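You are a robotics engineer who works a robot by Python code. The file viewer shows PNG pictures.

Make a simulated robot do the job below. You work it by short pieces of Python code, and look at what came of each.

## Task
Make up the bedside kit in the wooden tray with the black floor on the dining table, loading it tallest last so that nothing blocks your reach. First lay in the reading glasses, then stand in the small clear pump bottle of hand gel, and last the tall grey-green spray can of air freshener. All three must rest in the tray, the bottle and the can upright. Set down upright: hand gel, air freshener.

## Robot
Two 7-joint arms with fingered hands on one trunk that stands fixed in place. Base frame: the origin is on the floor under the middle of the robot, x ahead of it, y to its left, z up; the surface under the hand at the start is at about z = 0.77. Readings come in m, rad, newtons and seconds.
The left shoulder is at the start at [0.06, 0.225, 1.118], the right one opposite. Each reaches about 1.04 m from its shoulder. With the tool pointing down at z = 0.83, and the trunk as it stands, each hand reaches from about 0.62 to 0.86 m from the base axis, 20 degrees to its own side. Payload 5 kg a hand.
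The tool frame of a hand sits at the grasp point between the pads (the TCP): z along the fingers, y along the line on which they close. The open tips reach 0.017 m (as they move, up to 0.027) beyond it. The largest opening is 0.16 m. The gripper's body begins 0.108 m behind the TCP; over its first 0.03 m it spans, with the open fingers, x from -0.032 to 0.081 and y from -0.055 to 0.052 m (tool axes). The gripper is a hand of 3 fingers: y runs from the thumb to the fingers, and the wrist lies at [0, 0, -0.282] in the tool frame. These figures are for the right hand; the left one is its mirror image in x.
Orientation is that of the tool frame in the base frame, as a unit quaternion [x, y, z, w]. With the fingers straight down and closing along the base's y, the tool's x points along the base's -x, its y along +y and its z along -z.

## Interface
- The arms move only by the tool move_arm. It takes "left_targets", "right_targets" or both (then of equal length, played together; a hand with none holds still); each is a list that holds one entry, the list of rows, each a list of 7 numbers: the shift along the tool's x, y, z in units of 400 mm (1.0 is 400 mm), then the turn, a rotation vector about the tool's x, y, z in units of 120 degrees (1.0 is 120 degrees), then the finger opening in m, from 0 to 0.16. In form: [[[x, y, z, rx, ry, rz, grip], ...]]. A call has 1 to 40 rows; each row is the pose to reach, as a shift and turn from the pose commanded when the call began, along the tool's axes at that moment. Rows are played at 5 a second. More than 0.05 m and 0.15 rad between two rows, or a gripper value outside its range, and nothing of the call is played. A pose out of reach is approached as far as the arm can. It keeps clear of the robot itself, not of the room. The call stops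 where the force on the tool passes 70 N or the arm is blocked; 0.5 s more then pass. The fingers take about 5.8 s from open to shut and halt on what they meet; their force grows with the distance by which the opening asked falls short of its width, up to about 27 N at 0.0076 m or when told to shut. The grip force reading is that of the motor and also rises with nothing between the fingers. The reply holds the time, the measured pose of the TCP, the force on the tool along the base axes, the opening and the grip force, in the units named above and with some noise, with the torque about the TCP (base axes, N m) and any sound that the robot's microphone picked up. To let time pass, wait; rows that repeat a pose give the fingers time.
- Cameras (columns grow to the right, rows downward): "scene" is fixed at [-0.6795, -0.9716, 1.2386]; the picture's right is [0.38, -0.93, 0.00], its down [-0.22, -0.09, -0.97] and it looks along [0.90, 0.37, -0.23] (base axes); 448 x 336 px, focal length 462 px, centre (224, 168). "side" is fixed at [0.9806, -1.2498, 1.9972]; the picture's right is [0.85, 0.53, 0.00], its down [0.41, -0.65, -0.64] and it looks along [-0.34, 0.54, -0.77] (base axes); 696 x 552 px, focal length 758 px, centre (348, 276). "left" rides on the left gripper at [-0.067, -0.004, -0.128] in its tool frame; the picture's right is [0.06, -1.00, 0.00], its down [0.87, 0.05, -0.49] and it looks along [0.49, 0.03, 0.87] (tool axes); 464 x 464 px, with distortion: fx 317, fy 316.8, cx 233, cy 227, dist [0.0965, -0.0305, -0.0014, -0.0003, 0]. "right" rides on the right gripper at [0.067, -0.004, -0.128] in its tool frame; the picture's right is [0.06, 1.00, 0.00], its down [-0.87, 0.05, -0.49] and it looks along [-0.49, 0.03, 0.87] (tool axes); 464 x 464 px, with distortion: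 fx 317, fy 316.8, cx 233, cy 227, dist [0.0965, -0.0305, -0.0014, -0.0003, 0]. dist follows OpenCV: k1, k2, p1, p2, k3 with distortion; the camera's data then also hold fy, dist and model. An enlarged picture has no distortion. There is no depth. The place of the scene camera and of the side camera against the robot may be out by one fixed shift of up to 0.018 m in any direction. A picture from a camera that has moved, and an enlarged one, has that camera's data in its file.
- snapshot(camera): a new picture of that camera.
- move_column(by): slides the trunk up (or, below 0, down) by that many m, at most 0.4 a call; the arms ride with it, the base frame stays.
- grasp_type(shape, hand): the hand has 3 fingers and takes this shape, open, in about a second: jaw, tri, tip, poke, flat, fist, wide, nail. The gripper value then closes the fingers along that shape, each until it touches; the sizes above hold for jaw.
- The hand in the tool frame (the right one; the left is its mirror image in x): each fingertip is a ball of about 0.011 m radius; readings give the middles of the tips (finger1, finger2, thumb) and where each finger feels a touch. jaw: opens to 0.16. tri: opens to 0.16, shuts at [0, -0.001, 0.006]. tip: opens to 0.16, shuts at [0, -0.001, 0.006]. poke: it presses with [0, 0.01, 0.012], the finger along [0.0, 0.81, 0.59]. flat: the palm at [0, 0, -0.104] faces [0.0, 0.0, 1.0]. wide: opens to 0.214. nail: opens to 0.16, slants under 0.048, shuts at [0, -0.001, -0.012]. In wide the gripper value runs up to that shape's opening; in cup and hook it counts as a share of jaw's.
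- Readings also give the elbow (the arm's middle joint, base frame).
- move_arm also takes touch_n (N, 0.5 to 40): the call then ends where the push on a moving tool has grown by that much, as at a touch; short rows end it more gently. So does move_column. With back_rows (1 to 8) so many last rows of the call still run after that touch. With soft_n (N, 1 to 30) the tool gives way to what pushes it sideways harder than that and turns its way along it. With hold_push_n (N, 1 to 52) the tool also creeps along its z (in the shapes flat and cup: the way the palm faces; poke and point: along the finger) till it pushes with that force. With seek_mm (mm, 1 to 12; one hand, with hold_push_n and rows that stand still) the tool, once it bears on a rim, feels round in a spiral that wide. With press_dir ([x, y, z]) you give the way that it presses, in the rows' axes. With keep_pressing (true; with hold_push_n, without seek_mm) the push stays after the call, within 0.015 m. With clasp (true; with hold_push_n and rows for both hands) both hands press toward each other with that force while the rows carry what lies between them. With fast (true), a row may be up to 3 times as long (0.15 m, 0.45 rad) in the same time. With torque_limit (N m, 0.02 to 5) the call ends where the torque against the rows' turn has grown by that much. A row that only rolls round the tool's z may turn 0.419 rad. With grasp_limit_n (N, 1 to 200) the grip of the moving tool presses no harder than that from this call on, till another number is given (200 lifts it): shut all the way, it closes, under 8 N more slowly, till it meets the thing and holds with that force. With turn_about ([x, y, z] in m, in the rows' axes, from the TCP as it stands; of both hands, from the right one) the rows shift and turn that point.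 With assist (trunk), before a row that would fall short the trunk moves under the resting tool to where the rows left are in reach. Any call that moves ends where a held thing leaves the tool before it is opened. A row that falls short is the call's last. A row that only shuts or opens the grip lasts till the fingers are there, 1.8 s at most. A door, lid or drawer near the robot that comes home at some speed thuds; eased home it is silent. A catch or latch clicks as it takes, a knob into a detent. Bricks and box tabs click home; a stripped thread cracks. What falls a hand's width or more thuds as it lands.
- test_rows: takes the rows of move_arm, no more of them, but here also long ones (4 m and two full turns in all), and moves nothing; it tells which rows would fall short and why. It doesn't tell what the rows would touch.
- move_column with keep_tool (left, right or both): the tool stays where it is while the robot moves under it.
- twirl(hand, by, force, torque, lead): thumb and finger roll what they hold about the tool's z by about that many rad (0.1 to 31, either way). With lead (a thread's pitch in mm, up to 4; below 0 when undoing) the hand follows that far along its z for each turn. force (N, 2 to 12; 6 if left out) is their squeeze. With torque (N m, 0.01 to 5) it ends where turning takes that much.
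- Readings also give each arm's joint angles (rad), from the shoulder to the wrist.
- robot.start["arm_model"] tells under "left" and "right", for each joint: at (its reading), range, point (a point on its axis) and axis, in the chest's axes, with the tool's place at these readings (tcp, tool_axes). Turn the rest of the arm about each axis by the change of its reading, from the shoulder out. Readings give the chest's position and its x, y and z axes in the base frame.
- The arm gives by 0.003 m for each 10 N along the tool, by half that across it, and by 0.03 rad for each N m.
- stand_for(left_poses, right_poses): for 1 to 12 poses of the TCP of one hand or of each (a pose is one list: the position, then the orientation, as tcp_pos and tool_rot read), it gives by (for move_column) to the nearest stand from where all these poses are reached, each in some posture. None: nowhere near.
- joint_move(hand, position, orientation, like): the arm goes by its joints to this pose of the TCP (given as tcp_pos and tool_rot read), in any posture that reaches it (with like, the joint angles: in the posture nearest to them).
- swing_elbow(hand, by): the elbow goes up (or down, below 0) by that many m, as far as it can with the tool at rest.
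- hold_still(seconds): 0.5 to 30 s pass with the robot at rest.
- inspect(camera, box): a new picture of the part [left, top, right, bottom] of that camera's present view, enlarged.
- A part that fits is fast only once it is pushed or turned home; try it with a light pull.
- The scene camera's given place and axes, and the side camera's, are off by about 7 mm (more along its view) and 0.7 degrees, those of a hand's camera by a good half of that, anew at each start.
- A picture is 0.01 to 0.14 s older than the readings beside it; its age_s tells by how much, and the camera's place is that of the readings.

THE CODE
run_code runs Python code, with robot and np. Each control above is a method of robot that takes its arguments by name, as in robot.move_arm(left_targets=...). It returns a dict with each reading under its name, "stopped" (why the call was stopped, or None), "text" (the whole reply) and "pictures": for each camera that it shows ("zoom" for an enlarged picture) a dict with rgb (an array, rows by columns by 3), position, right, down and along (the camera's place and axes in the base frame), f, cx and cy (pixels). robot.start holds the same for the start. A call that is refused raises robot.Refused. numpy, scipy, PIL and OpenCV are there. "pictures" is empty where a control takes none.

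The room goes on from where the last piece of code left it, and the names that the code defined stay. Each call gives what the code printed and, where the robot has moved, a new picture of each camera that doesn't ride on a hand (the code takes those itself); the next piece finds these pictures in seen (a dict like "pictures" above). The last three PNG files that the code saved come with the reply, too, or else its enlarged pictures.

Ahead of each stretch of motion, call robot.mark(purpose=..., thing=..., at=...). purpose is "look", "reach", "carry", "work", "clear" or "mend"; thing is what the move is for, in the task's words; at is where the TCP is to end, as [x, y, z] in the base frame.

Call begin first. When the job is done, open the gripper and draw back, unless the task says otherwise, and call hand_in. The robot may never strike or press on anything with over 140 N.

Request:
begin()

```text
The code runs in /workdir/runs/start0.
clock: 0.0
left_tcp_pos: [0.5212, -0.102, 1.0685]
left_tool_rot: [0.0, 1.0, -0.001, 0.0]
left_force: [0.7, -0.5, -0.5]
left_wrist_torque: [0.02, 0.0, 0.0]
left_grip_width: 0.1598
left_grip_force: 0.1
left_shape: jaw
left_fingertips: [[-0.015, 0.0906, 0.0055], [0.0147, 0.0904, 0.0056], [-0.0004, -0.0912, 0.005]]
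left_joint angles: [-0.777, 0.747, -0.094, 1.443, -0.634, 1.422, 1.972]
left_elbow: [0.2767, 0.1221, 1.4416]
right_tcp_pos: [0.3798, -0.454, 1.1361]
right_tool_rot: [0.002, 1.0, -0.001, 0.0]
right_force: [-0.3, -0.1, -0.2]
right_wrist_torque: [0.02, -0.02, -0.02]
right_grip_width: 0.1599
right_grip_force: 0.1
right_shape: jaw
right_fingertips: [[0.0155, 0.0903, 0.0075], [-0.0158, 0.0902, 0.0064], [-0.0005, -0.0917, 0.0054]]
right_joint angles: [0.712, -0.119, 0.286, 1.92, -0.703, 1.428, -2.316]
right_elbow: [0.0579, -0.3465, 1.5009]
trunk travel left (down, up): [-0.506, 0.084]
chest position: [-0.0003, 0.0151, 1.1192]
chest axes: [[1.0, -0.0004, -0.0001], [0.0004, 0.9999, -0.0135], [0.0001, 0.0135, 0.9999]]
at 0 s; pictures: scene, side
```

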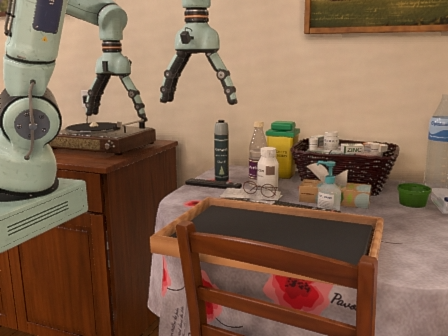

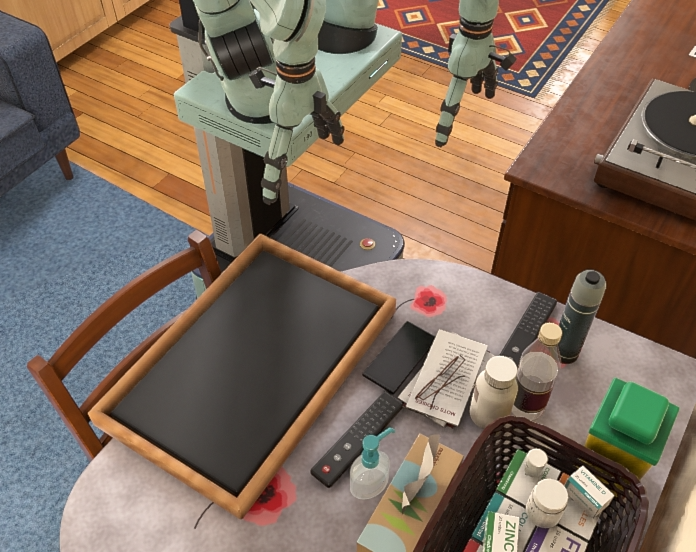

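```python
import numpy as np, cv2, json
from PIL import Image
print(robot.start.keys())
for k,v in robot.start['pictures'].items():
    print(k,{a:b for a,b in v.items() if a!='rgb'})
print(robot.start['arm_model'])
def save(p,name,s=1):
    im=Image.fromarray(np.asarray(p['rgb']).astype(np.uint8))
    if s!=1: im=im.resize((int(im.width*s),int(im.height*s)),Image.LANCZOS)
    im.save(name)
L0=robot.snapshot(camera='left');R0=robot.snapshot(camera='right')
print(L0['text']);print(L0.keys())
pl0=L0['pictures']['left'];pr0=R0['pictures']['right']
save(pl0,'l0.png',2);save(pr0,'r0.png',2)
z=robot.inspect(camera='side',box=[300,250,660,540])
print(z['text'])
zs0=z['pictures']['zoom'];save(zs0,'zs0.png')
print({a:b for a,b in zs0.items() if a!='rgb'},zs0['rgb'].shape)
print({a:b for a,b in pl0.items() if a!='rgb'})
```

```text
dict_keys(['stopped', 'text', 'clock', 'left_tcp_pos', 'left_tool_rot', 'left_force', 'left_wrist_torque', 'left_grip_width', 'left_grip_force', 'left_shape', 'left_fingertips', 'left_joint angles', 'left_elbow', 'right_tcp_pos', 'right_tool_rot', 'right_force', 'right_wrist_torque', 'right_grip_width', 'right_grip_force', 'right_shape', 'right_fingertips', 'right_joint angles', 'right_elbow', 'trunk travel left (down, up)', 'chest position', 'chest axes', 'pictures', 'arm_model'])
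scene {'position': array([-0.6795, -0.9716,  1.2386]), 'right': array([ 0.3761, -0.9266,  0.    ]), 'down': array([-0.2157, -0.0875, -0.9725]), 'along': array([ 0.9011,  0.3658, -0.2328]), 'f': 461.6, 'cx': 224.0, 'cy': 168.0, 'age_s': 0.022}
right {'position': array([ 0.3127, -0.4582,  1.2632]), 'right': array([-0.0597,  0.9982, -0.0036]), 'down': array([0.8688, 0.0538, 0.4922]), 'along': array([ 0.4915,  0.0262, -0.8705]), 'f': 317.0, 'cx': 233.0, 'cy': 227.0, 'fy': 316.8, 'dist': array([ 0.0965, -0.0305, -0.0014, -0.0003,  0.    ]), 'model': 'radial', 'age_s': 0.043}
left {'position': array([ 0.5878, -0.106 ,  1.1957]), 'right': array([-6.210e-02, -9.981e-01, -5.000e-04]), 'down': array([-0.8694,  0.0539,  0.4912]), 'along': array([-0.4902,  0.0309, -0.8711]), 'f': 317.0, 'cx': 233.0, 'cy': 227.0, 'fy': 316.8, 'dist': array([ 0.0965, -0.0305, -0.0014, -0.0003,  0.    ]), 'model': 'radial', 'age_s': 0.043}
side {'position': array([ 0.9806, -1.2498,  1.9972]), 'right': array([0.847 , 0.5316, 0.    ]), 'down': array([ 0.4082, -0.6504, -0.6406]), 'along': array([-0.3405,  0.5426, -0.7679]), 'f': 758.3, 'cx': 348.0, 'cy': 276.0, 'age_s': 0.025}
{'left': {'at': [-0.77754, 0.74648, -0.09442, 1.44251, -0.63303, 1.42157, 1.97257], 'range': [[-2.25147, 2.25147], [-1.46608, 2.05949], [-2.56563, 2.56563], [0.03491, 2.56563], [-2.86234, 2.86234], [-2.86234, 2.86234], [-3.00197, 3.00197]], 'point': [[0.0599, 0.1533, -0.1602], [0.0599, 0.2097, 0.001], [0.1182, 0.1848, 0.1035], [0.2771, 0.1014, 0.3234], [0.3657, 0.0215, 0.3159], [0.5204, -0.1383, 0.225], [0.5205, -0.1365, 0.1551]], 'axis': [[-0.0001, 0.3302, 0.9439], [0.7015, 0.6727, -0.2353], [-0.4839, 0.2072, -0.8503], [0.6491, 0.7366, -0.1898], [-0.6441, 0.665, 0.3782], [0.3384, 0.7837, 0.5208], [-0.001, -0.0257, 0.9997]], 'slides':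 [False, False, False, False, False, False, False], 'tcp': [0.5207, -0.1311, -0.0566], 'tool_axes': [[-1.0, 0.0004, -0.001], [0.0004, 0.9997, 0.0257], [0.001, 0.0257, -0.9997]]}, 'right': {'at': [0.71227, -0.11851, 0.28693, 1.92004, -0.70302, 1.42768, -2.31553], 'range': [[-2.25147, 2.25147], [-1.46608, 2.05949], [-2.56563, 2.56563], [0.03491, 2.56563], [-2.86234, 2.86234], [-2.86234, 2.86234], [-3.00197, 3.00197]], 'point': [[0.0599, -0.1791, -0.1647], [0.0599, -0.2399, -0.0051], [0.0492, -0.2737, 0.1101], [0.0592, -0.3691, 0.3772], [0.1677, -0.419, 0.3705], [0.3796, -0.4911, 0.2831], [0.3796, -0.4894, 0.2131]], 'axis': [[0.0001, 0.3556, -0.9347], [0.6536, 0.7074, 0.2691], [-0.0895, -0.2809, 0.9556], [0.4142, 0.862, 0.2922], [0.8817, -0.3003, -0.3639], [0.5882, 0.6479, -0.4841], [0.0007, 0.0244, -0.9997]], 'slides': [False, False, False, False, False, False, False], 'tcp': [0.3798, -0.4842, 0.0014], 'tool_axes': [[-1.0, 0.0014, -0.0007], [0.0014, 0.9997, 0.0244], [0.0007, 0.0244, -0.9997]]}}
taken
dict_keys(['stopped', 'text', 'taken', 'pictures'])
1.90 times; it has an f, cx and cy of its own
{'position': array([ 0.9806, -1.2498,  1.9972]), 'right': array([0.847 , 0.5316, 0.    ]), 'down': array([ 0.4082, -0.6504, -0.6406]), 'along': array([-0.3405,  0.5426, -0.7679]), 'f': 1443.4, 'cx': 96.7, 'cy': 49.5, 'age_s': 0.025} (552, 696, 3)
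{'position': array([ 0.5878, -0.106 ,  1.1957]), 'right': array([-6.210e-02, -9.981e-01, -5.000e-04]), 'down': array([-0.8694,  0.0539,  0.4912]), 'along': array([-0.4902,  0.0309, -0.8711]), 'f': 317.0, 'cx': 233.0, 'cy': 227.0, 'fy': 316.8, 'dist': array([ 0.0965, -0.0305, -0.0014, -0.0003,  0.    ]), 'model': 'radial', 'age_s': 0.043}
at 0 s; pictures: l0.png, r0.png, zs0.png
```

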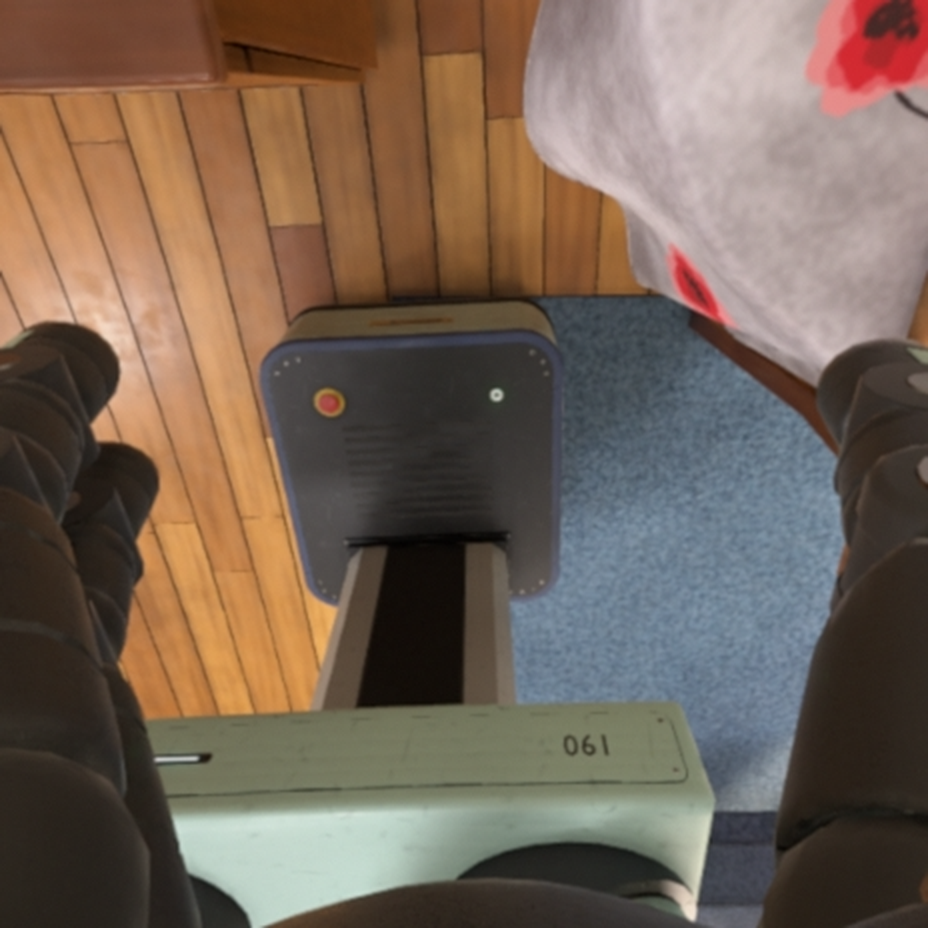

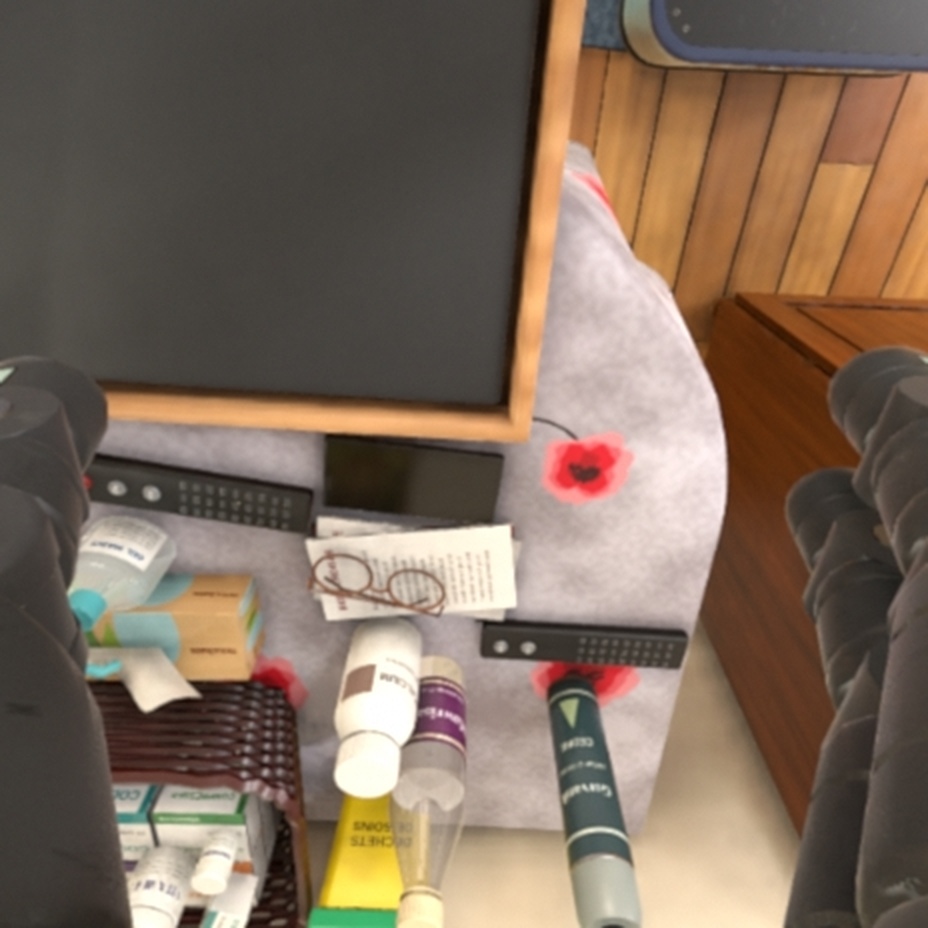

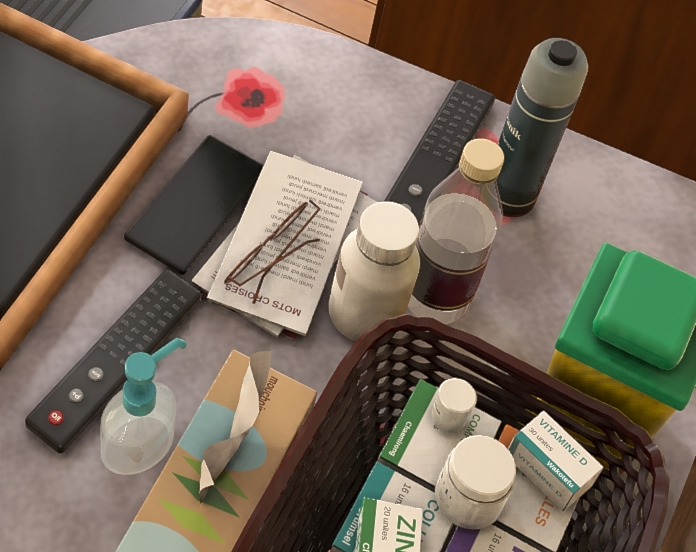

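```python
Z={}
def zoom(cam,box,name):
    z=robot.inspect(camera=cam,box=box)['pictures']['zoom'];Z[name]=z;save(z,name+'.png');print(name,z['rgb'].shape,z['f'],z['cx'],z['cy']);return z
zoom('side',[395,335,495,425],'gs')
zoom('scene',[215,168,295,218],'gc')
zoom('right',[140,245,270,335],'gr')
```

```text
gs (552, 696, 3) 4650.9 -246.9 -361.9
gc (336, 448, 3) 2584.8 50.4 28.0
gr (464, 464, 3) 1138.2 331.1 7.6
at 0 s; pictures: gs.png, gc.png, gr.png
```

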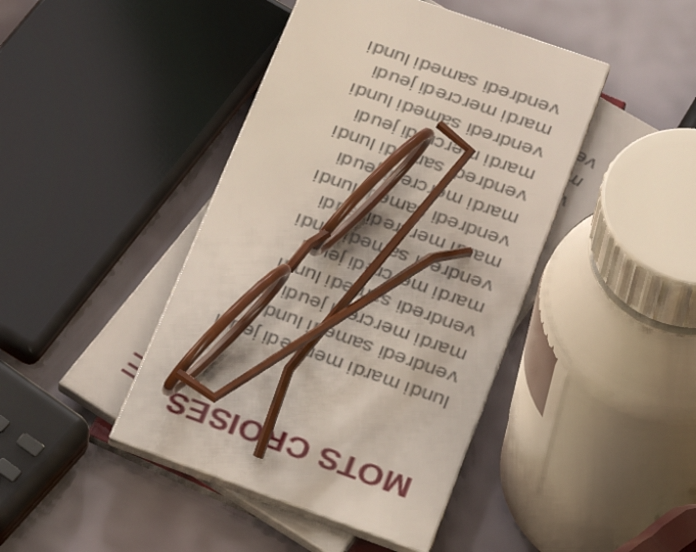

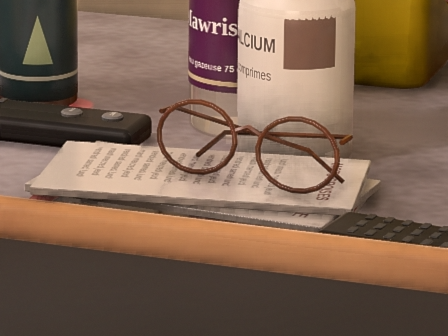

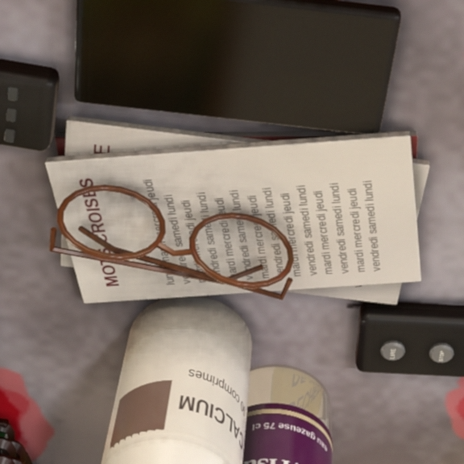

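```python
zoom('side',[325,415,445,515],'bs')
zoom('scene',[290,152,378,218],'bc')
zoom('right',[15,235,135,355],'br')
```

```text
bs (552, 696, 3) 4185.8 143.8 -767.3
bc (336, 448, 3) 2349.8 -336.0 81.5
br (464, 464, 3) 1250.3 835.6 -31.3
at 0 s; pictures: bs.png, bc.png, br.png
```

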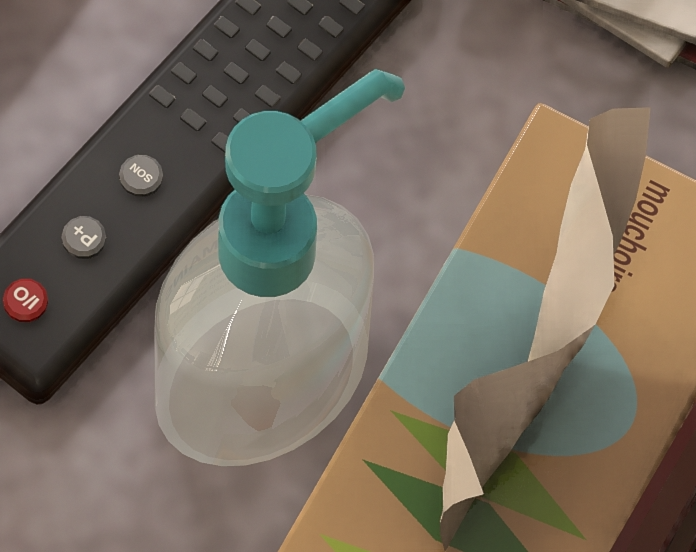

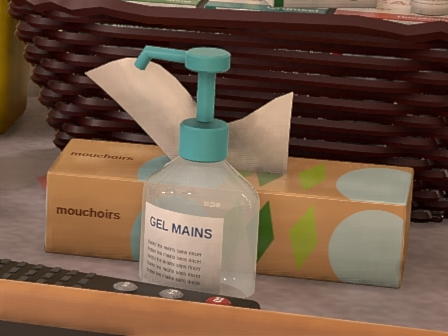

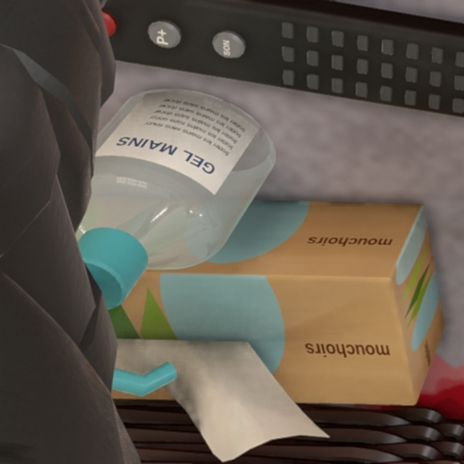

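```python
zoom('side',[500,258,645,373],'cs')
zoom('scene',[170,112,282,196],'cc')
zoom('right',[220,300,384,464],'cr')
```

```text
cs (552, 696, 3) 3639.9 -729.6 86.4
cc (336, 448, 3) 1846.3 216.0 224.0
cr (464, 464, 3) 915.8 37.3 -200.6
at 0 s; pictures: cs.png, cc.png, cr.png
```

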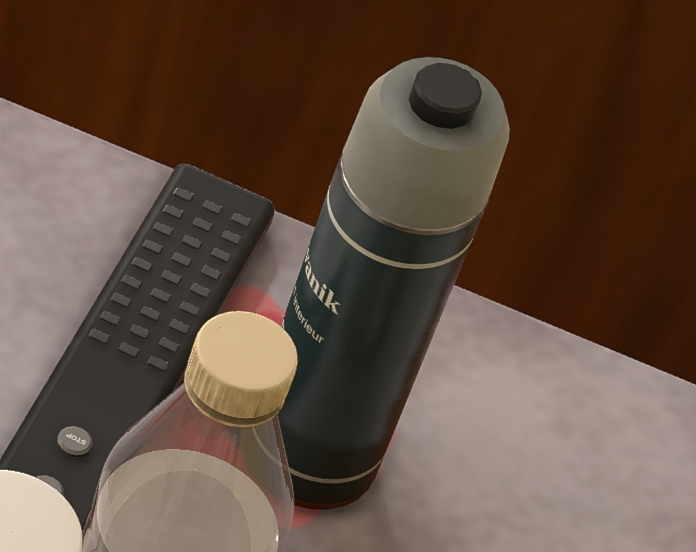

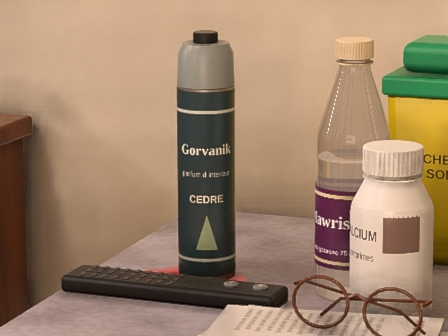

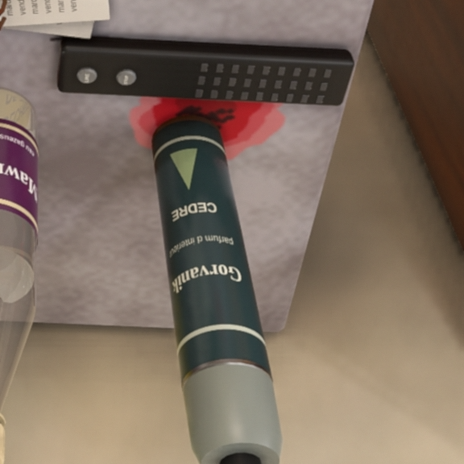

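```python
zoom('side',[20,215,420,535],'ts')
zoom('scene',[140,130,400,325],'tc')
zoom('right',[0,0,464,464],'tr')
```

```text
ts (552, 696, 3) 1308.1 568.8 105.2
tc (336, 448, 3) 795.3 144.7 65.5
tr (464, 464, 3) 329.6 232.7 226.6
at 0 s; pictures: ts.png, tc.png, tr.png
```

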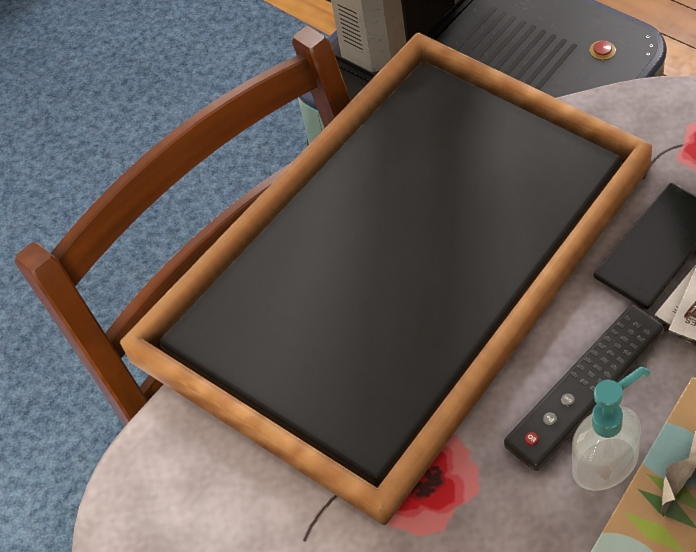

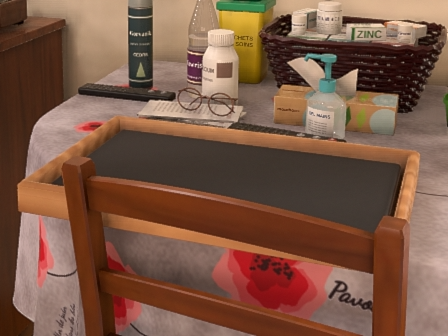

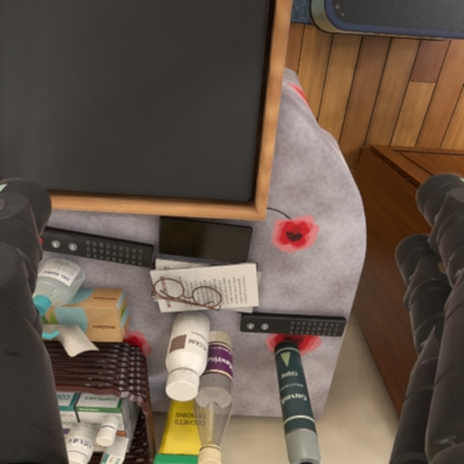

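```python
from scipy.spatial.transform import Rotation as Rot
from scipy.optimize import least_squares
Z['zs0']=zs0
camof={'gs':'side','bs':'side','cs':'side','ts':'side','zs0':'side','gc':'scene','bc':'scene','cc':'scene','tc':'scene','gr':'right','br':'right','cr':'right','tr':'right'}
corr={c:np.zeros(6) for c in ['side','scene','right']}
def camRP(n,cr=None):
    p=Z[n];c=(cr or corr)[camof[n]]
    R=np.array([p['right'],p['down'],p['along']]).T
    U,_,Vt=np.linalg.svd(R);R=U@Vt
    return R@Rot.from_rotvec(c[3:]).as_matrix(), np.array(p['position'])+R@c[:3]
def proj(n,X,cr=None):
    R,P=camRP(n,cr);q=(np.asarray(X)-P)@R;p=Z[n]
    return np.stack([p['f']*q[...,0]/q[...,2]+p['cx'],p['f']*q[...,1]/q[...,2]+p['cy']],-1)
def ray(n,uv,cr=None):
    R,P=camRP(n,cr);p=Z[n];d=R@np.array([(uv[0]-p['cx'])/p['f'],(uv[1]-p['cy'])/p['f'],1]);return P,d/np.linalg.norm(d)
def onz(n,uv,z):
    P,d=ray(n,uv);return P+d*(z-P[2])/d[2]
def tri(obs):
    A=np.zeros((3,3));b=np.zeros(3)
    for n,uv in obs.items():
        P,d=ray(n,uv);M=np.eye(3)-np.outer(d,d);A+=M;b+=M@P
    X=np.linalg.solve(A,b)
    return X,[round(float(np.linalg.norm(np.cross(X-ray(n,uv)[0],ray(n,uv)[1])))*1000,1) for n,uv in obs.items()]
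pts={
'son':{'bs':(140,174),'br':(229,45),'bc':(124,285)},
'p+':{'bs':(83,236),'br':(164,34),'bc':(171,292)},
'bk--':{'gs':(111,441),'gr':(46,158),'gc':(352,208)},
'bk++':{'gs':(608,64),'gr':(421,281),'gc':(67,141)},
'bk-+':{'zs0':(270,151),'gr':(410,136),'gc':(25,185)},
'bk+-':{'zs0':(306,333),'gr':(83,303),'gc':(370,161)},
'cantop':{'cs':(446,88),'cc':(205,33)},
'stop':{'cs':(74,439),'cr':(125,78),'gc':(71,110)},
'b2':{'gr':(393,351),'gc':(112,115)},
'tis':{'bs':(540,103),'br':(396,277),'bc':(49,172)},
'watercap':{'cs':(246,350),'cc':(354,40)},
'calcap':{'zs0':(388,225),'cc':(393,145),'tr':(182,386)},
'nozzle':{'bs':(396,97),'bc':(140,67),'br':(170,370)},
'pumptop':{'bs':(270,151),'bc':(207,51)},
'hingeP':{'gs':(441,125),'gr':(290,280),'gc':(161,110)},
'hingeP2':{'gs':(470,151),'gr':(283,297)},
'hingeM':{'gs':(181,374),'gr':(54,230),'gc':(341,141)},
'hingeM2':{'gs':(214,397),'gr':(53,250),'gc':(350,137)},
'tip1':{'gs':(259,456),'gr':(81,228),'gc':(342,182)},
'tip2':{'gs':(470,252),'gc':(197,155)},
'bridge':{'gs':(306,248),'gr':(177,253),'gc':(247,127)},
}
names=list(pts);X0=np.array([tri(pts[k])[0] for k in names])
for k in names: print(k,tri(pts[k])[0].round(4),tri(pts[k])[1])
def BA(pts):
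    global corr
    names=list(pts);X0=np.array([tri(pts[k])[0] for k in names]);cams=list(corr)
    def res(v):
        cr={c:v[6*i:6*i+6] for i,c in enumerate(cams)};X=v[6*len(cams):].reshape(-1,3);r=[]
        for k,x in zip(names,X):
            for n,uv in pts[k].items():
                s=max(1.5,Z[n]['f']*0.0006)
                r+=list((proj(n,x,cr)-uv)/s)
        for c in cams:
            s=(0.003,0.005) if c in('right','left') else (0.009,0.008)
            r+=list(cr[c][:3]/s[0])+list(cr[c][3:]/s[1])
        return np.array(r)
    s=least_squares(res,np.r_[np.concatenate([corr[c] for c in cams]),X0.ravel()],loss='soft_l1')
    corr={c:s.x[6*i:6*i+6] for i,c in enumerate(cams)}
    print('cost',s.cost,{c:v.round(4) for c,v in corr.items()})
    for k in names: print(k,tri(pts[k])[0].round(4),tri(pts[k])[1])
BA(pts)
```

```text
son [ 0.647  -0.7231  0.7896] [3.7, 9.9, 9.1]
p+ [ 0.643  -0.7513  0.7899] [3.7, 10.2, 9.2]
bk-- [ 0.6944 -0.5953  0.7844] [4.5, 11.5, 10.4]
bk++ [ 0.7624 -0.3917  0.7862] [6.1, 11.1, 9.2]
bk-+ [ 0.6639 -0.4062  0.7862] [7.4, 10.6, 9.0]
bk+- [ 0.7926 -0.5796  0.7857] [3.2, 9.3, 8.7]
cantop [ 0.8936 -0.3258  1.0098] [4.7, 4.7]
stop [ 0.8128 -0.3752  0.7915] [6.2, 10.5, 9.1]
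b2 [ 0.8018 -0.4034  0.799 ] [9.1, 9.1]
tis [ 0.7508 -0.6508  0.8241] [3.0, 10.8, 10.2]
watercap [ 0.8784 -0.4745  1.0137] [3.8, 3.8]
calcap [ 0.826  -0.5205  0.9231] [4.1, 11.8, 11.9]
nozzle [ 0.7294 -0.7126  0.9039] [2.8, 8.1, 8.2]
pumptop [ 0.715  -0.7582  0.928 ] [1.8, 1.8]
hingeP [ 0.7353 -0.4641  0.8202] [5.2, 10.4, 9.3]
hingeP2 [ 0.7476 -0.462   0.8071] [3.1, 3.1]
hingeM [ 0.7102 -0.584   0.82  ] [4.0, 9.9, 9.2]
hingeM2 [ 0.7227 -0.5856  0.8199] [3.7, 9.5, 8.8]
tip1 [ 0.736  -0.578   0.7876] [4.0, 9.9, 9.1]
tip2 [ 0.7598 -0.4864  0.7943] [2.8, 2.8]
bridge [ 0.7212 -0.5234  0.819 ] [5.7, 10.4, 9.4]
cost 14.851838490759869 {'side': array([-0.0044, -0.0099, -0.0029,  0.0055, -0.0006,  0.0032]), 'scene': array([-0.0047,  0.0027,  0.0011, -0.0031, -0.0065,  0.0045]), 'right': array([-0.0006,  0.0004,  0.0007, -0.0001, -0.0002, -0.0023])}
son [ 0.6359 -0.7141  0.7922] [0.1, 0.1, 0.1]
p+ [ 0.632  -0.7421  0.7924] [0.1, 0.2, 0.1]
bk-- [ 0.6832 -0.5872  0.787 ] [0.8, 1.5, 1.1]
bk++ [ 0.7518 -0.3845  0.7881] [0.2, 0.4, 0.5]
bk-+ [ 0.6535 -0.3993  0.7888] [0.7, 0.4, 1.1]
bk+- [ 0.7811 -0.5713  0.7876] [0.7, 0.8, 0.6]
cantop [ 0.8834 -0.3101  1.0052] [0.2, 0.2]
stop [ 0.8023 -0.3678  0.793 ] [0.2, 0.5, 0.6]
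b2 [ 0.8018 -0.3955  0.7928] [0.1, 0.1]
tis [ 0.7392 -0.6421  0.826 ] [0.4, 1.4, 1.5]
watercap [ 0.8673 -0.4596  1.0081] [0.0, 0.0]
calcap [ 0.8145 -0.5125  0.9241] [2.0, 2.9, 4.1]
nozzle [ 0.7176 -0.7032  0.9052] [0.3, 0.8, 0.8]
pumptop [ 0.6997 -0.7452  0.922 ] [0.2, 0.2]
hingeP [ 0.7243 -0.4567  0.8224] [0.3, 0.1, 0.3]
hingeP2 [ 0.7361 -0.46    0.8223] [0.1, 0.1]
hingeM [ 0.6988 -0.5759  0.8224] [0.3, 0.2, 0.1]
hingeM2 [ 0.7112 -0.5775  0.8222] [0.5, 0.7, 0.7]
tip1 [ 0.7246 -0.5699  0.7899] [0.2, 0.3, 0.2]
tip2 [ 0.7461 -0.4723  0.79  ] [0.2, 0.2]
bridge [ 0.71   -0.5157  0.8214] [1.1, 1.1, 0.2]
at 0 s; pictures: none, as the robot has not moved
```

```python
np.set_printoptions(precision=4,suppress=True,linewidth=150)
T={'tray++':{'ts':(651,146),'tr':(265,220),'tc':(117,116)},
'tray-+':{'ts':(418,33),'tc':(19,181)},
'tray--':{'ts':(122,341)},
'tray+-':{'ts':(383,512),'tc':(419,151)},
'floor++':{'ts':(620,157),'tr':(251,202)},
'chairpost+':{'ts':(309,38),'tc':(77,160)},
'chairpost-':{'ts':(32,255),'tc':(394,222)},
'tis+-top':{'zs0':(316,391),'br':(416,405),'bc':(70,140)},
'tisbottom':{'br':(421,204),'bc':(46,252)},
'poppy':{'zs0':(252,97),'tr':(294,235)},
}
for k,o in T.items():
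    if len(o)>1: print(k,*tri(o))
for z in(0.80,0.81):
    print(z,[onz('ts',u,z) for u in[(651,146),(418,33),(122,341),(383,512)]])
print([onz('ts',u,0.785) for u in[(620,157),(425,63),(161,342),(377,482)]])
# top views
def topview(n,z,x0=0.15,x1=1.05,y0=-1.0,y1=-0.15,s=1000):
    xs=np.arange(x1,x0,-1/s);ys=np.arange(y1,y0,-1/s)
    XX,YY=np.meshgrid(xs,ys,indexing='ij');uv=proj(n,np.stack([XX,YY,np.full_like(XX,z)],-1)).astype(np.float32)
    im=cv2.remap(np.asarray(Z[n]['rgb']).astype(np.uint8),uv[...,0],uv[...,1],cv2.INTER_LINEAR)
    for x in np.arange(np.ceil(x0*10)/10,x1,0.1):
        r=int((x1-x)*s);cv2.line(im,(0,r),(im.shape[1],r),(255,255,0),1);cv2.putText(im,'%.1f'%x,(0,r-2),0,0.5,(255,255,0))
    for y in np.arange(np.ceil(y0*10)/10,y1,0.1):
        c=int((y1-y)*s);cv2.line(im,(c,0),(c,im.shape[0]),(255,255,0),1);cv2.putText(im,'%.1f'%y,(c+2,12),0,0.5,(255,255,0))
    return im
Z['side0']=robot.start['pictures']['side'];camof['side0']='side'
Z['scene0']=robot.start['pictures']['scene'];camof['scene0']='scene'
Image.fromarray(topview('side0',0.775)).save('top.png')
```

```text
tray++ [ 0.553  -0.3989  0.814 ] [0.5, 2.9, 3.3]
tray-+ [ 0.2192 -0.4005  0.817 ] [2.3, 2.3]
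tray+- [ 0.5561 -0.9143  0.8144] [0.9, 0.9]
floor++ [ 0.5268 -0.4212  0.8023] [2.1, 2.1]
chairpost+ [ 0.1595 -0.524   0.8859] [2.7, 2.7]
chairpost- [ 0.1124 -0.911   0.8872] [3.1, 3.1]
tis+-top [ 0.8214 -0.6391  0.8271] [0.7, 1.1, 1.0]
tisbottom [ 0.7387 -0.6438  0.7738] [0.4, 0.4]
poppy [ 0.5996 -0.3369  0.7744] [0.7, 0.7]
0.8 [array([ 0.5476, -0.3884,  0.8   ]), array([ 0.207 , -0.3855,  0.8   ]), array([ 0.2061, -0.9075,  0.8   ]), array([ 0.5511, -0.9113,  0.8   ])]
0.81 [array([ 0.5512, -0.3955,  0.81  ]), array([ 0.2134, -0.3927,  0.81  ]), array([ 0.2124, -0.9103,  0.81  ]), array([ 0.5546, -0.9141,  0.81  ])]
[array([ 0.5195, -0.4114,  0.785 ]), array([ 0.2356, -0.412 ,  0.785 ]), array([ 0.2325, -0.8823,  0.785 ]), array([ 0.5222, -0.8858,  0.785 ])]
at 0 s; pictures: top.png
```

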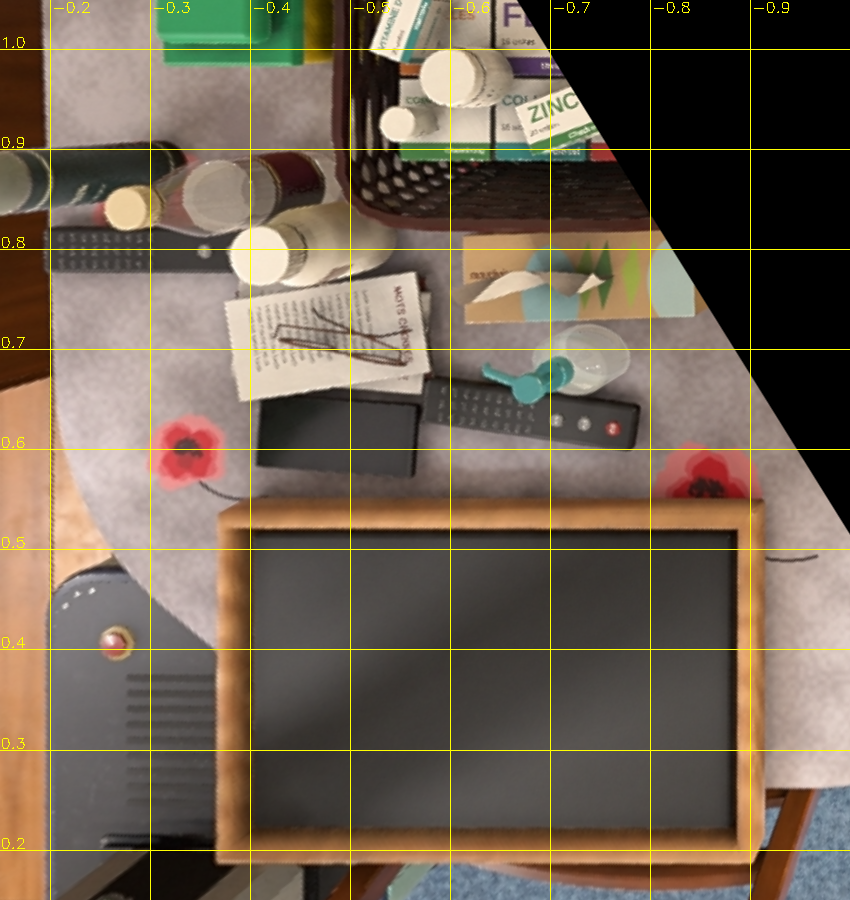

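```python
zoom('scene',[125,0,275,112],'hc');camof['hc']='scene'
zoom('side',[345,270,425,334],'ts2');camof['ts2']='side'
zoom('scene',[145,185,245,260],'tc2');camof['tc2']='scene'
```

```text
hc (336, 448, 3) 1378.6 295.7 501.8
ts2 (552, 696, 3) 6540.4 28.9 51.8
tc2 (336, 448, 3) 2067.9 353.9 -76.2
at 0 s; pictures: hc.png, ts2.png, tc2.png
```

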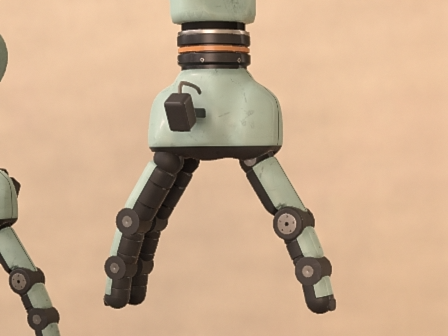

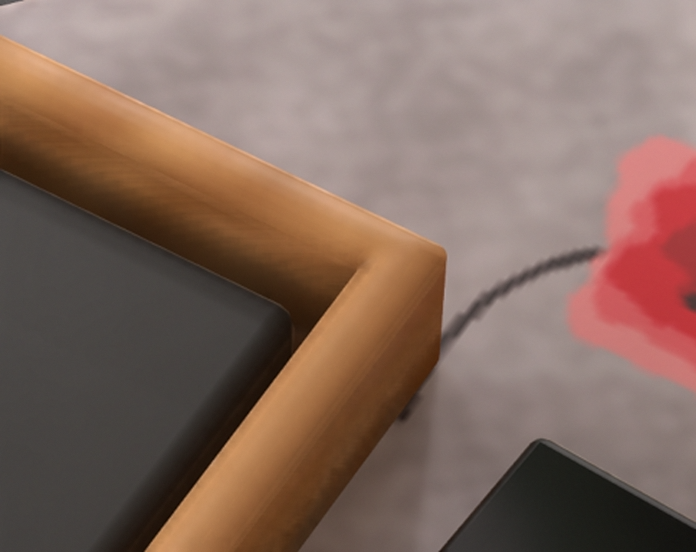

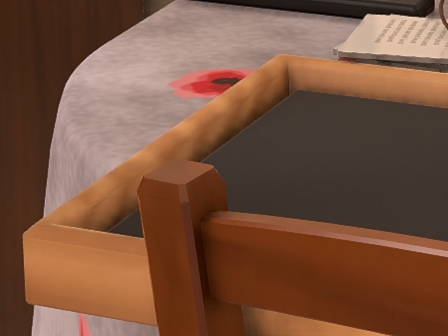

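```python
zoom('right',[215,160,295,240],'tr2');camof['tr2']='right'
zoom('side',[195,460,285,530],'ts3');camof['ts3']='side'
zoom('scene',[320,205,400,265],'tc3');camof['tc3']='scene'
```

```text
tr2 (464, 464, 3) 1843.5 104.4 387.9
ts3 (552, 696, 3) 5864.2 1183.2 -1417.6
tc3 (336, 448, 3) 2584.8 -537.6 -207.2
at 0 s; pictures: tr2.png, ts3.png, tc3.png
```

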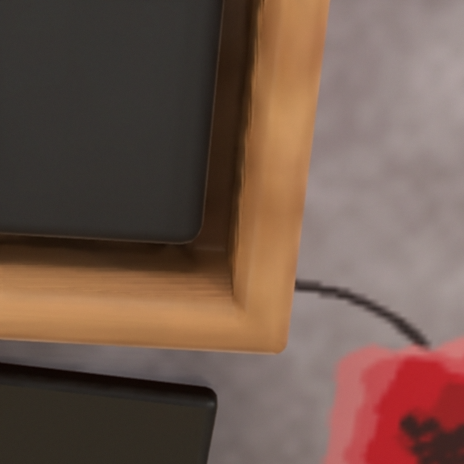

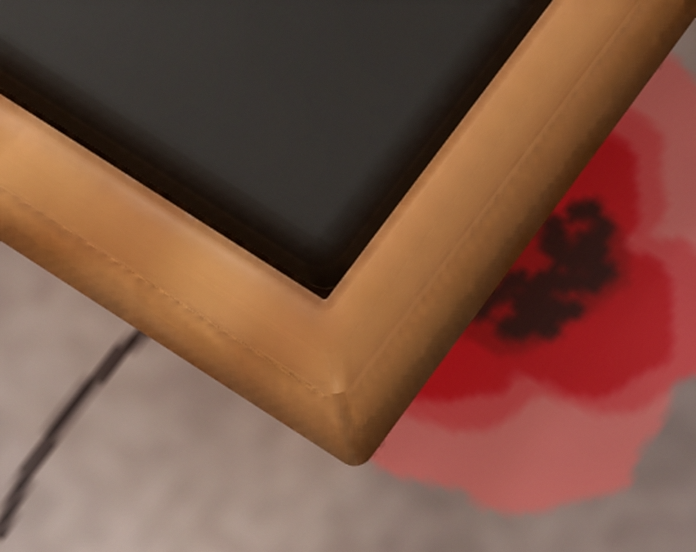

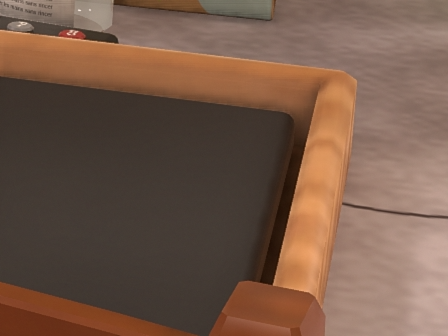

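```python
print(tri({'ts2':(275,310),'tr2':(195,236),'tc2':(297,91)}),tri({'ts3':(318,245),'tc3':(283,113)}))
print('rim',tri({'ts2':(385,255),'tr2':(255,320),'tc2':(285,58)}))
# gel: collar, label
print('collar top',tri({'bs':(268,222),'bc':(204,122)}))
print('nozzle bend',tri({'bs':(385,78),'bc':(148,49),'br':(143,385)}))
# base outline from side
out=[(155,420),(163,440),(180,455),(200,463),(230,466),(260,462),(290,451),(320,430),(345,403),(360,375),(367,345)]
ob=np.array([onz('bs',u,0.776) for u in out]);print(ob)
out2=[(130,100),(150,90),(180,88),(215,94),(245,108),(265,128),(275,150)]
ob2=np.array([onz('br',u,0.776) for u in out2]);print(ob2)
def ring(c,a,b,ang,z):
    t=np.linspace(0,2*np.pi,60);u=np.array([np.sin(ang),np.cos(ang)]);v=np.array([np.cos(ang),-np.sin(ang)])
    xy=np.array(c)+np.outer(a*np.cos(t),u)+np.outer(b*np.sin(t),v);return np.c_[xy,np.full(60,z)]
def overlay(n,curves,s=1):
    im=np.asarray(Z[n]['rgb']).astype(np.uint8).copy();im=cv2.resize(im,None,fx=s,fy=s)
    for c in curves: cv2.polylines(im,[(proj(n,c)*s).round().astype(np.int32)],False,(255,0,0),1)
    return im
def hcat(ims):
    h=max(i.shape[0] for i in ims);return np.hstack([np.pad(i,((0,h-i.shape[0]),(0,0),(0,0))) for i in ims])
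def rs(v):
    u=np.array([np.sin(v[4]),np.cos(v[4])]);w=np.array([np.cos(v[4]),-np.sin(v[4])]);d=np.r_[ob,ob2][:,:2]-v[:2]
    return np.sqrt((d@u/v[2])**2+(d@w/v[3])**2)-1
s=least_squares(rs,[0.7,-0.745,0.038,0.026,0.4]);print(s.x,np.degrees(s.x[4]))
g=s.x
cur=[ring(g[:2],g[2],g[3],g[4],z) for z in(0.776,0.84)]+[ring((0.6997,-0.7452),0.015,0.015,0,z) for z in (0.858,0.878,0.922)]
Image.fromarray(hcat([overlay(n,cur) for n in('bs','bc','br')])).save('o1.png')
cur=[ring((0.8834,-0.3101),0.026,0.026,0,z) for z in(0.774,0.79,0.935,0.955,0.995)]+[ring((0.816,-0.508),0.035,0.035,0,z) for z in(0.774,0.87)]+[ring((0.816,-0.508),0.025,0.025,0,z) for z in(0.9,0.924)]
Image.fromarray(hcat([overlay(n,cur) for n in('zs0','cc','cr','tr')])).save('o2.png')
```

```text
(array([ 0.5244, -0.4243,  0.8009]), [1.2, 1.3, 2.1]) (array([ 0.5233, -0.8856,  0.8007]), [0.6, 0.6])
rim (array([ 0.5427, -0.4071,  0.816 ]), [0.7, 1.6, 2.2])
collar top (array([ 0.7   , -0.7454,  0.8785]), [0.0, 0.0])
nozzle bend (array([ 0.7142, -0.7071,  0.9175]), [1.6, 0.4, 1.3])
[[ 0.6798 -0.7758  0.776 ]
 [ 0.6854 -0.78    0.776 ]
 [ 0.6924 -0.7814  0.776 ]
 [ 0.699  -0.7803  0.776 ]
 [ 0.7073 -0.7763  0.776 ]
 [ 0.7145 -0.7703  0.776 ]
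 [ 0.7205 -0.7623  0.776 ]
 [ 0.7249 -0.7516  0.776 ]
 [ 0.727  -0.7398  0.776 ]
 [ 0.7263 -0.7293  0.776 ]
 [ 0.7232 -0.7195  0.776 ]]
[[ 0.6819 -0.7757  0.776 ]
 [ 0.6753 -0.7649  0.776 ]
 [ 0.6732 -0.7505  0.776 ]
 [ 0.6757 -0.7345  0.776 ]
 [ 0.683  -0.7216  0.776 ]
 [ 0.6944 -0.7139  0.776 ]
 [ 0.7076 -0.7112  0.776 ]]
[ 0.6998 -0.7456  0.0365  0.0259  0.3421] 19.603731291247332
at 0 s; pictures: o1.png
```

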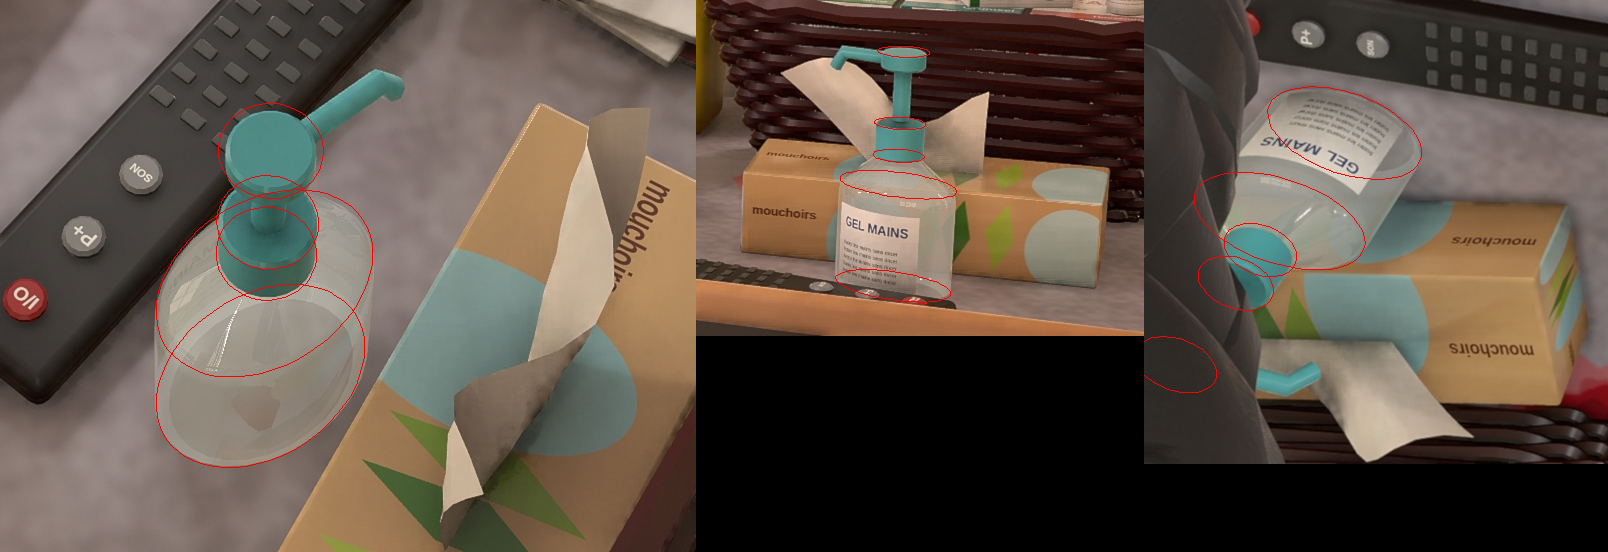

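View /workdir/runs/start0/o2.png

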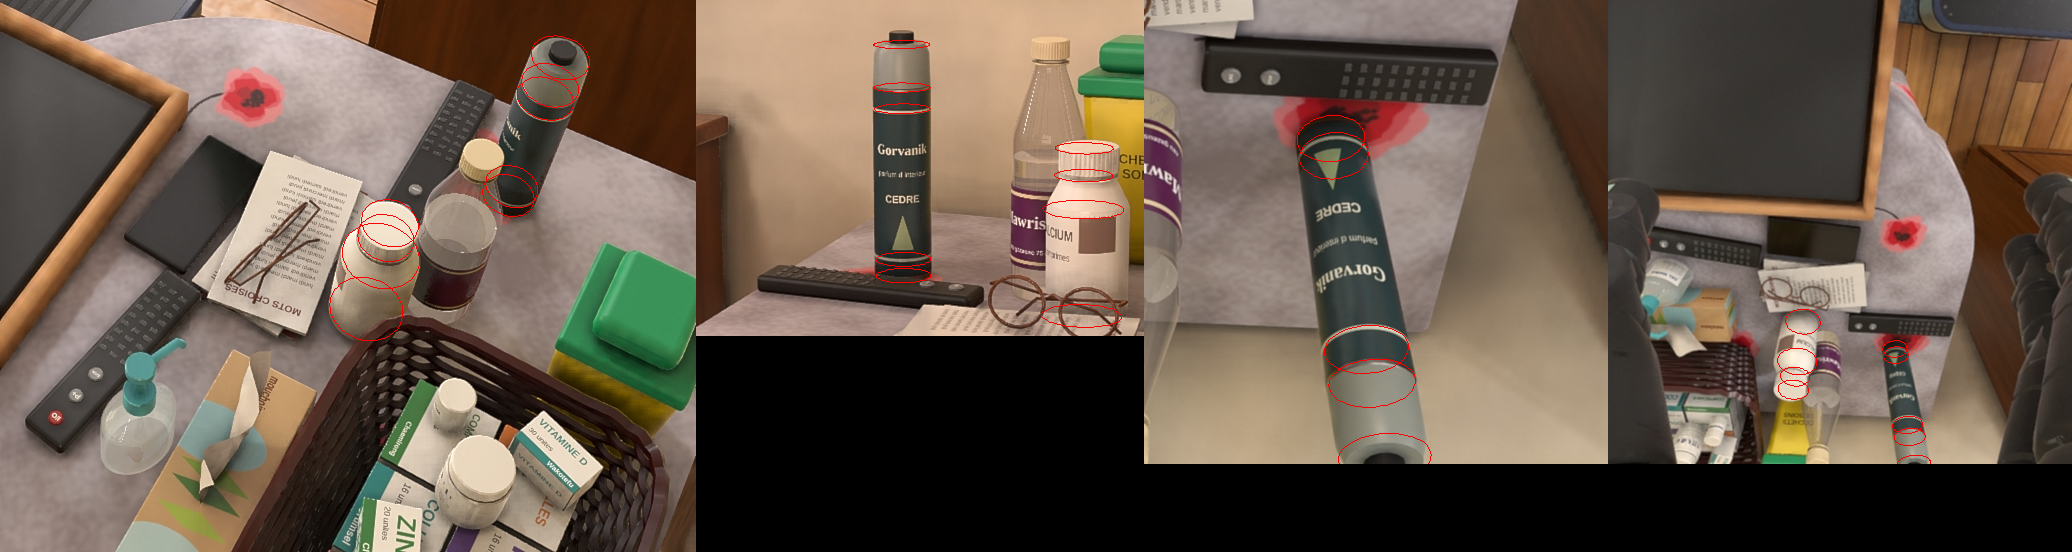

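```python
from scipy.spatial.transform import Slerp
print('temple cross',[onz('gs',(335,315),z) for z in (0.81,0.82)], 'bend1',tri({'gs':(291,366),'gr':(107,254)}), 'bend2',[onz('gs',(432,259),z) for z in (0.81,0.815)])
def ori(yaw,tilt,roll):
    # fingers lean by tilt from straight down toward heading yaw; roll about vertical sense before tilting (0: y = left of heading)
    R0=Rot.from_matrix(np.diag([-1.,1,-1]))
    return Rot.from_euler('z',yaw,degrees=True)*Rot.from_euler('y',-tilt,degrees=True)*Rot.from_euler('z',roll,degrees=True)*R0
state={'p':np.array(robot.start['right_tcp_pos']),'R':Rot.from_quat(robot.start['right_tool_rot']),'g':0.16}
def torows(poses):
    Ri=state['R'].inv()
    return [[float(v) for v in np.r_[Ri.apply(np.array(p)-state['p'])/0.4,(Ri*R).as_rotvec()/np.radians(120),g]] for p,R,g in poses]
def test(poses):
    r=robot.test_rows(right_targets=[torows(poses)]);print(r['text']);return r
RG=ori(-12,8,-90)
for name,roll,tg,tc in(('cam under',0,40,55),('cam top',-180,55,60)):
    RGp=ori(-40,10,-62 if roll else -50)
    RB=ori(-20,tg,roll);RBp=ori(-45,tg,roll);RC=ori(-8,tc,roll);RCp=ori(-45,tc,roll)
    seq=[((0.55,-0.49,1.05),ori(-6,4,-45),.1),((0.70,-0.515,0.93),RG,.05),((0.72,-0.518,0.82),RG,.05),((0.71,-0.518,0.89),RG,.02),((0.45,-0.52,0.89),RG,.02),((0.45,-0.52,0.833),RG,.02),((0.45,-0.52,0.93),RG,.05),
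    ((0.62,-0.715,0.9),RB,.11),((0.70,-0.745,0.815),RB,.11),((0.70,-0.745,0.89),RB,.07),((0.46,-0.78,0.89),RBp,.07),((0.46,-0.78,0.842),RBp,.07),((0.39,-0.71,0.95),RBp,.1),
    ((0.55,-0.5,1.02),ori(-25,tc,roll),.1),((0.78,-0.30,0.96),RC,.1),((0.883,-0.31,0.9),RC,.1),((0.87,-0.31,0.98),RC,.05),((0.46,-0.64,0.98),RCp,.05),((0.46,-0.64,0.927),RCp,.05),((0.39,-0.57,1.0),RCp,.1)]
    print(name);r=test(seq)
print(r.keys())
```

```text
temple cross [array([ 0.7254, -0.5262,  0.81  ]), array([ 0.7275, -0.5323,  0.82  ])] bend1 (array([ 0.7225, -0.5514,  0.8126]), [1.1, 1.1]) bend2 [array([ 0.7412, -0.4932,  0.81  ]), array([ 0.7422, -0.4963,  0.815 ])]
cam under
right hand would fall short: row 20 (row 20: joint 4 at its end (1 is at the shoulder); short by 0.058 m and 0.0 rad; the last pose is in reach with the trunk moved by -0.15 m; with assist the robot looks for a place from which the rows are in reach)
right fingertips at the last pose, as now bent (base frame): [[0.452, -0.506, 0.982], [0.464, -0.518, 1.007], [0.328, -0.64, 0.995]]
cam top
right hand would fall short: row 11, 12, 13, 14, 15, 18, 19, 20 (row 11: joint 5, 7 at its end (1 is at the shoulder); short by 0.097 m and 0.175 rad; the last pose is in reach with the trunk moved by -0.2 m; with assist the robot looks for a place from which the rows are in reach)
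right fingertips at the last pose, as now bent (base frame): [[0.336, -0.645, 1.008], [0.326, -0.634, 0.982], [0.458, -0.509, 0.996]]
dict_keys(['stopped', 'text', 'right hand would fall short', 'right fingertips at the last pose, as now bent (base frame)', 'pictures'])
at 0 s; pictures: scene, side
```

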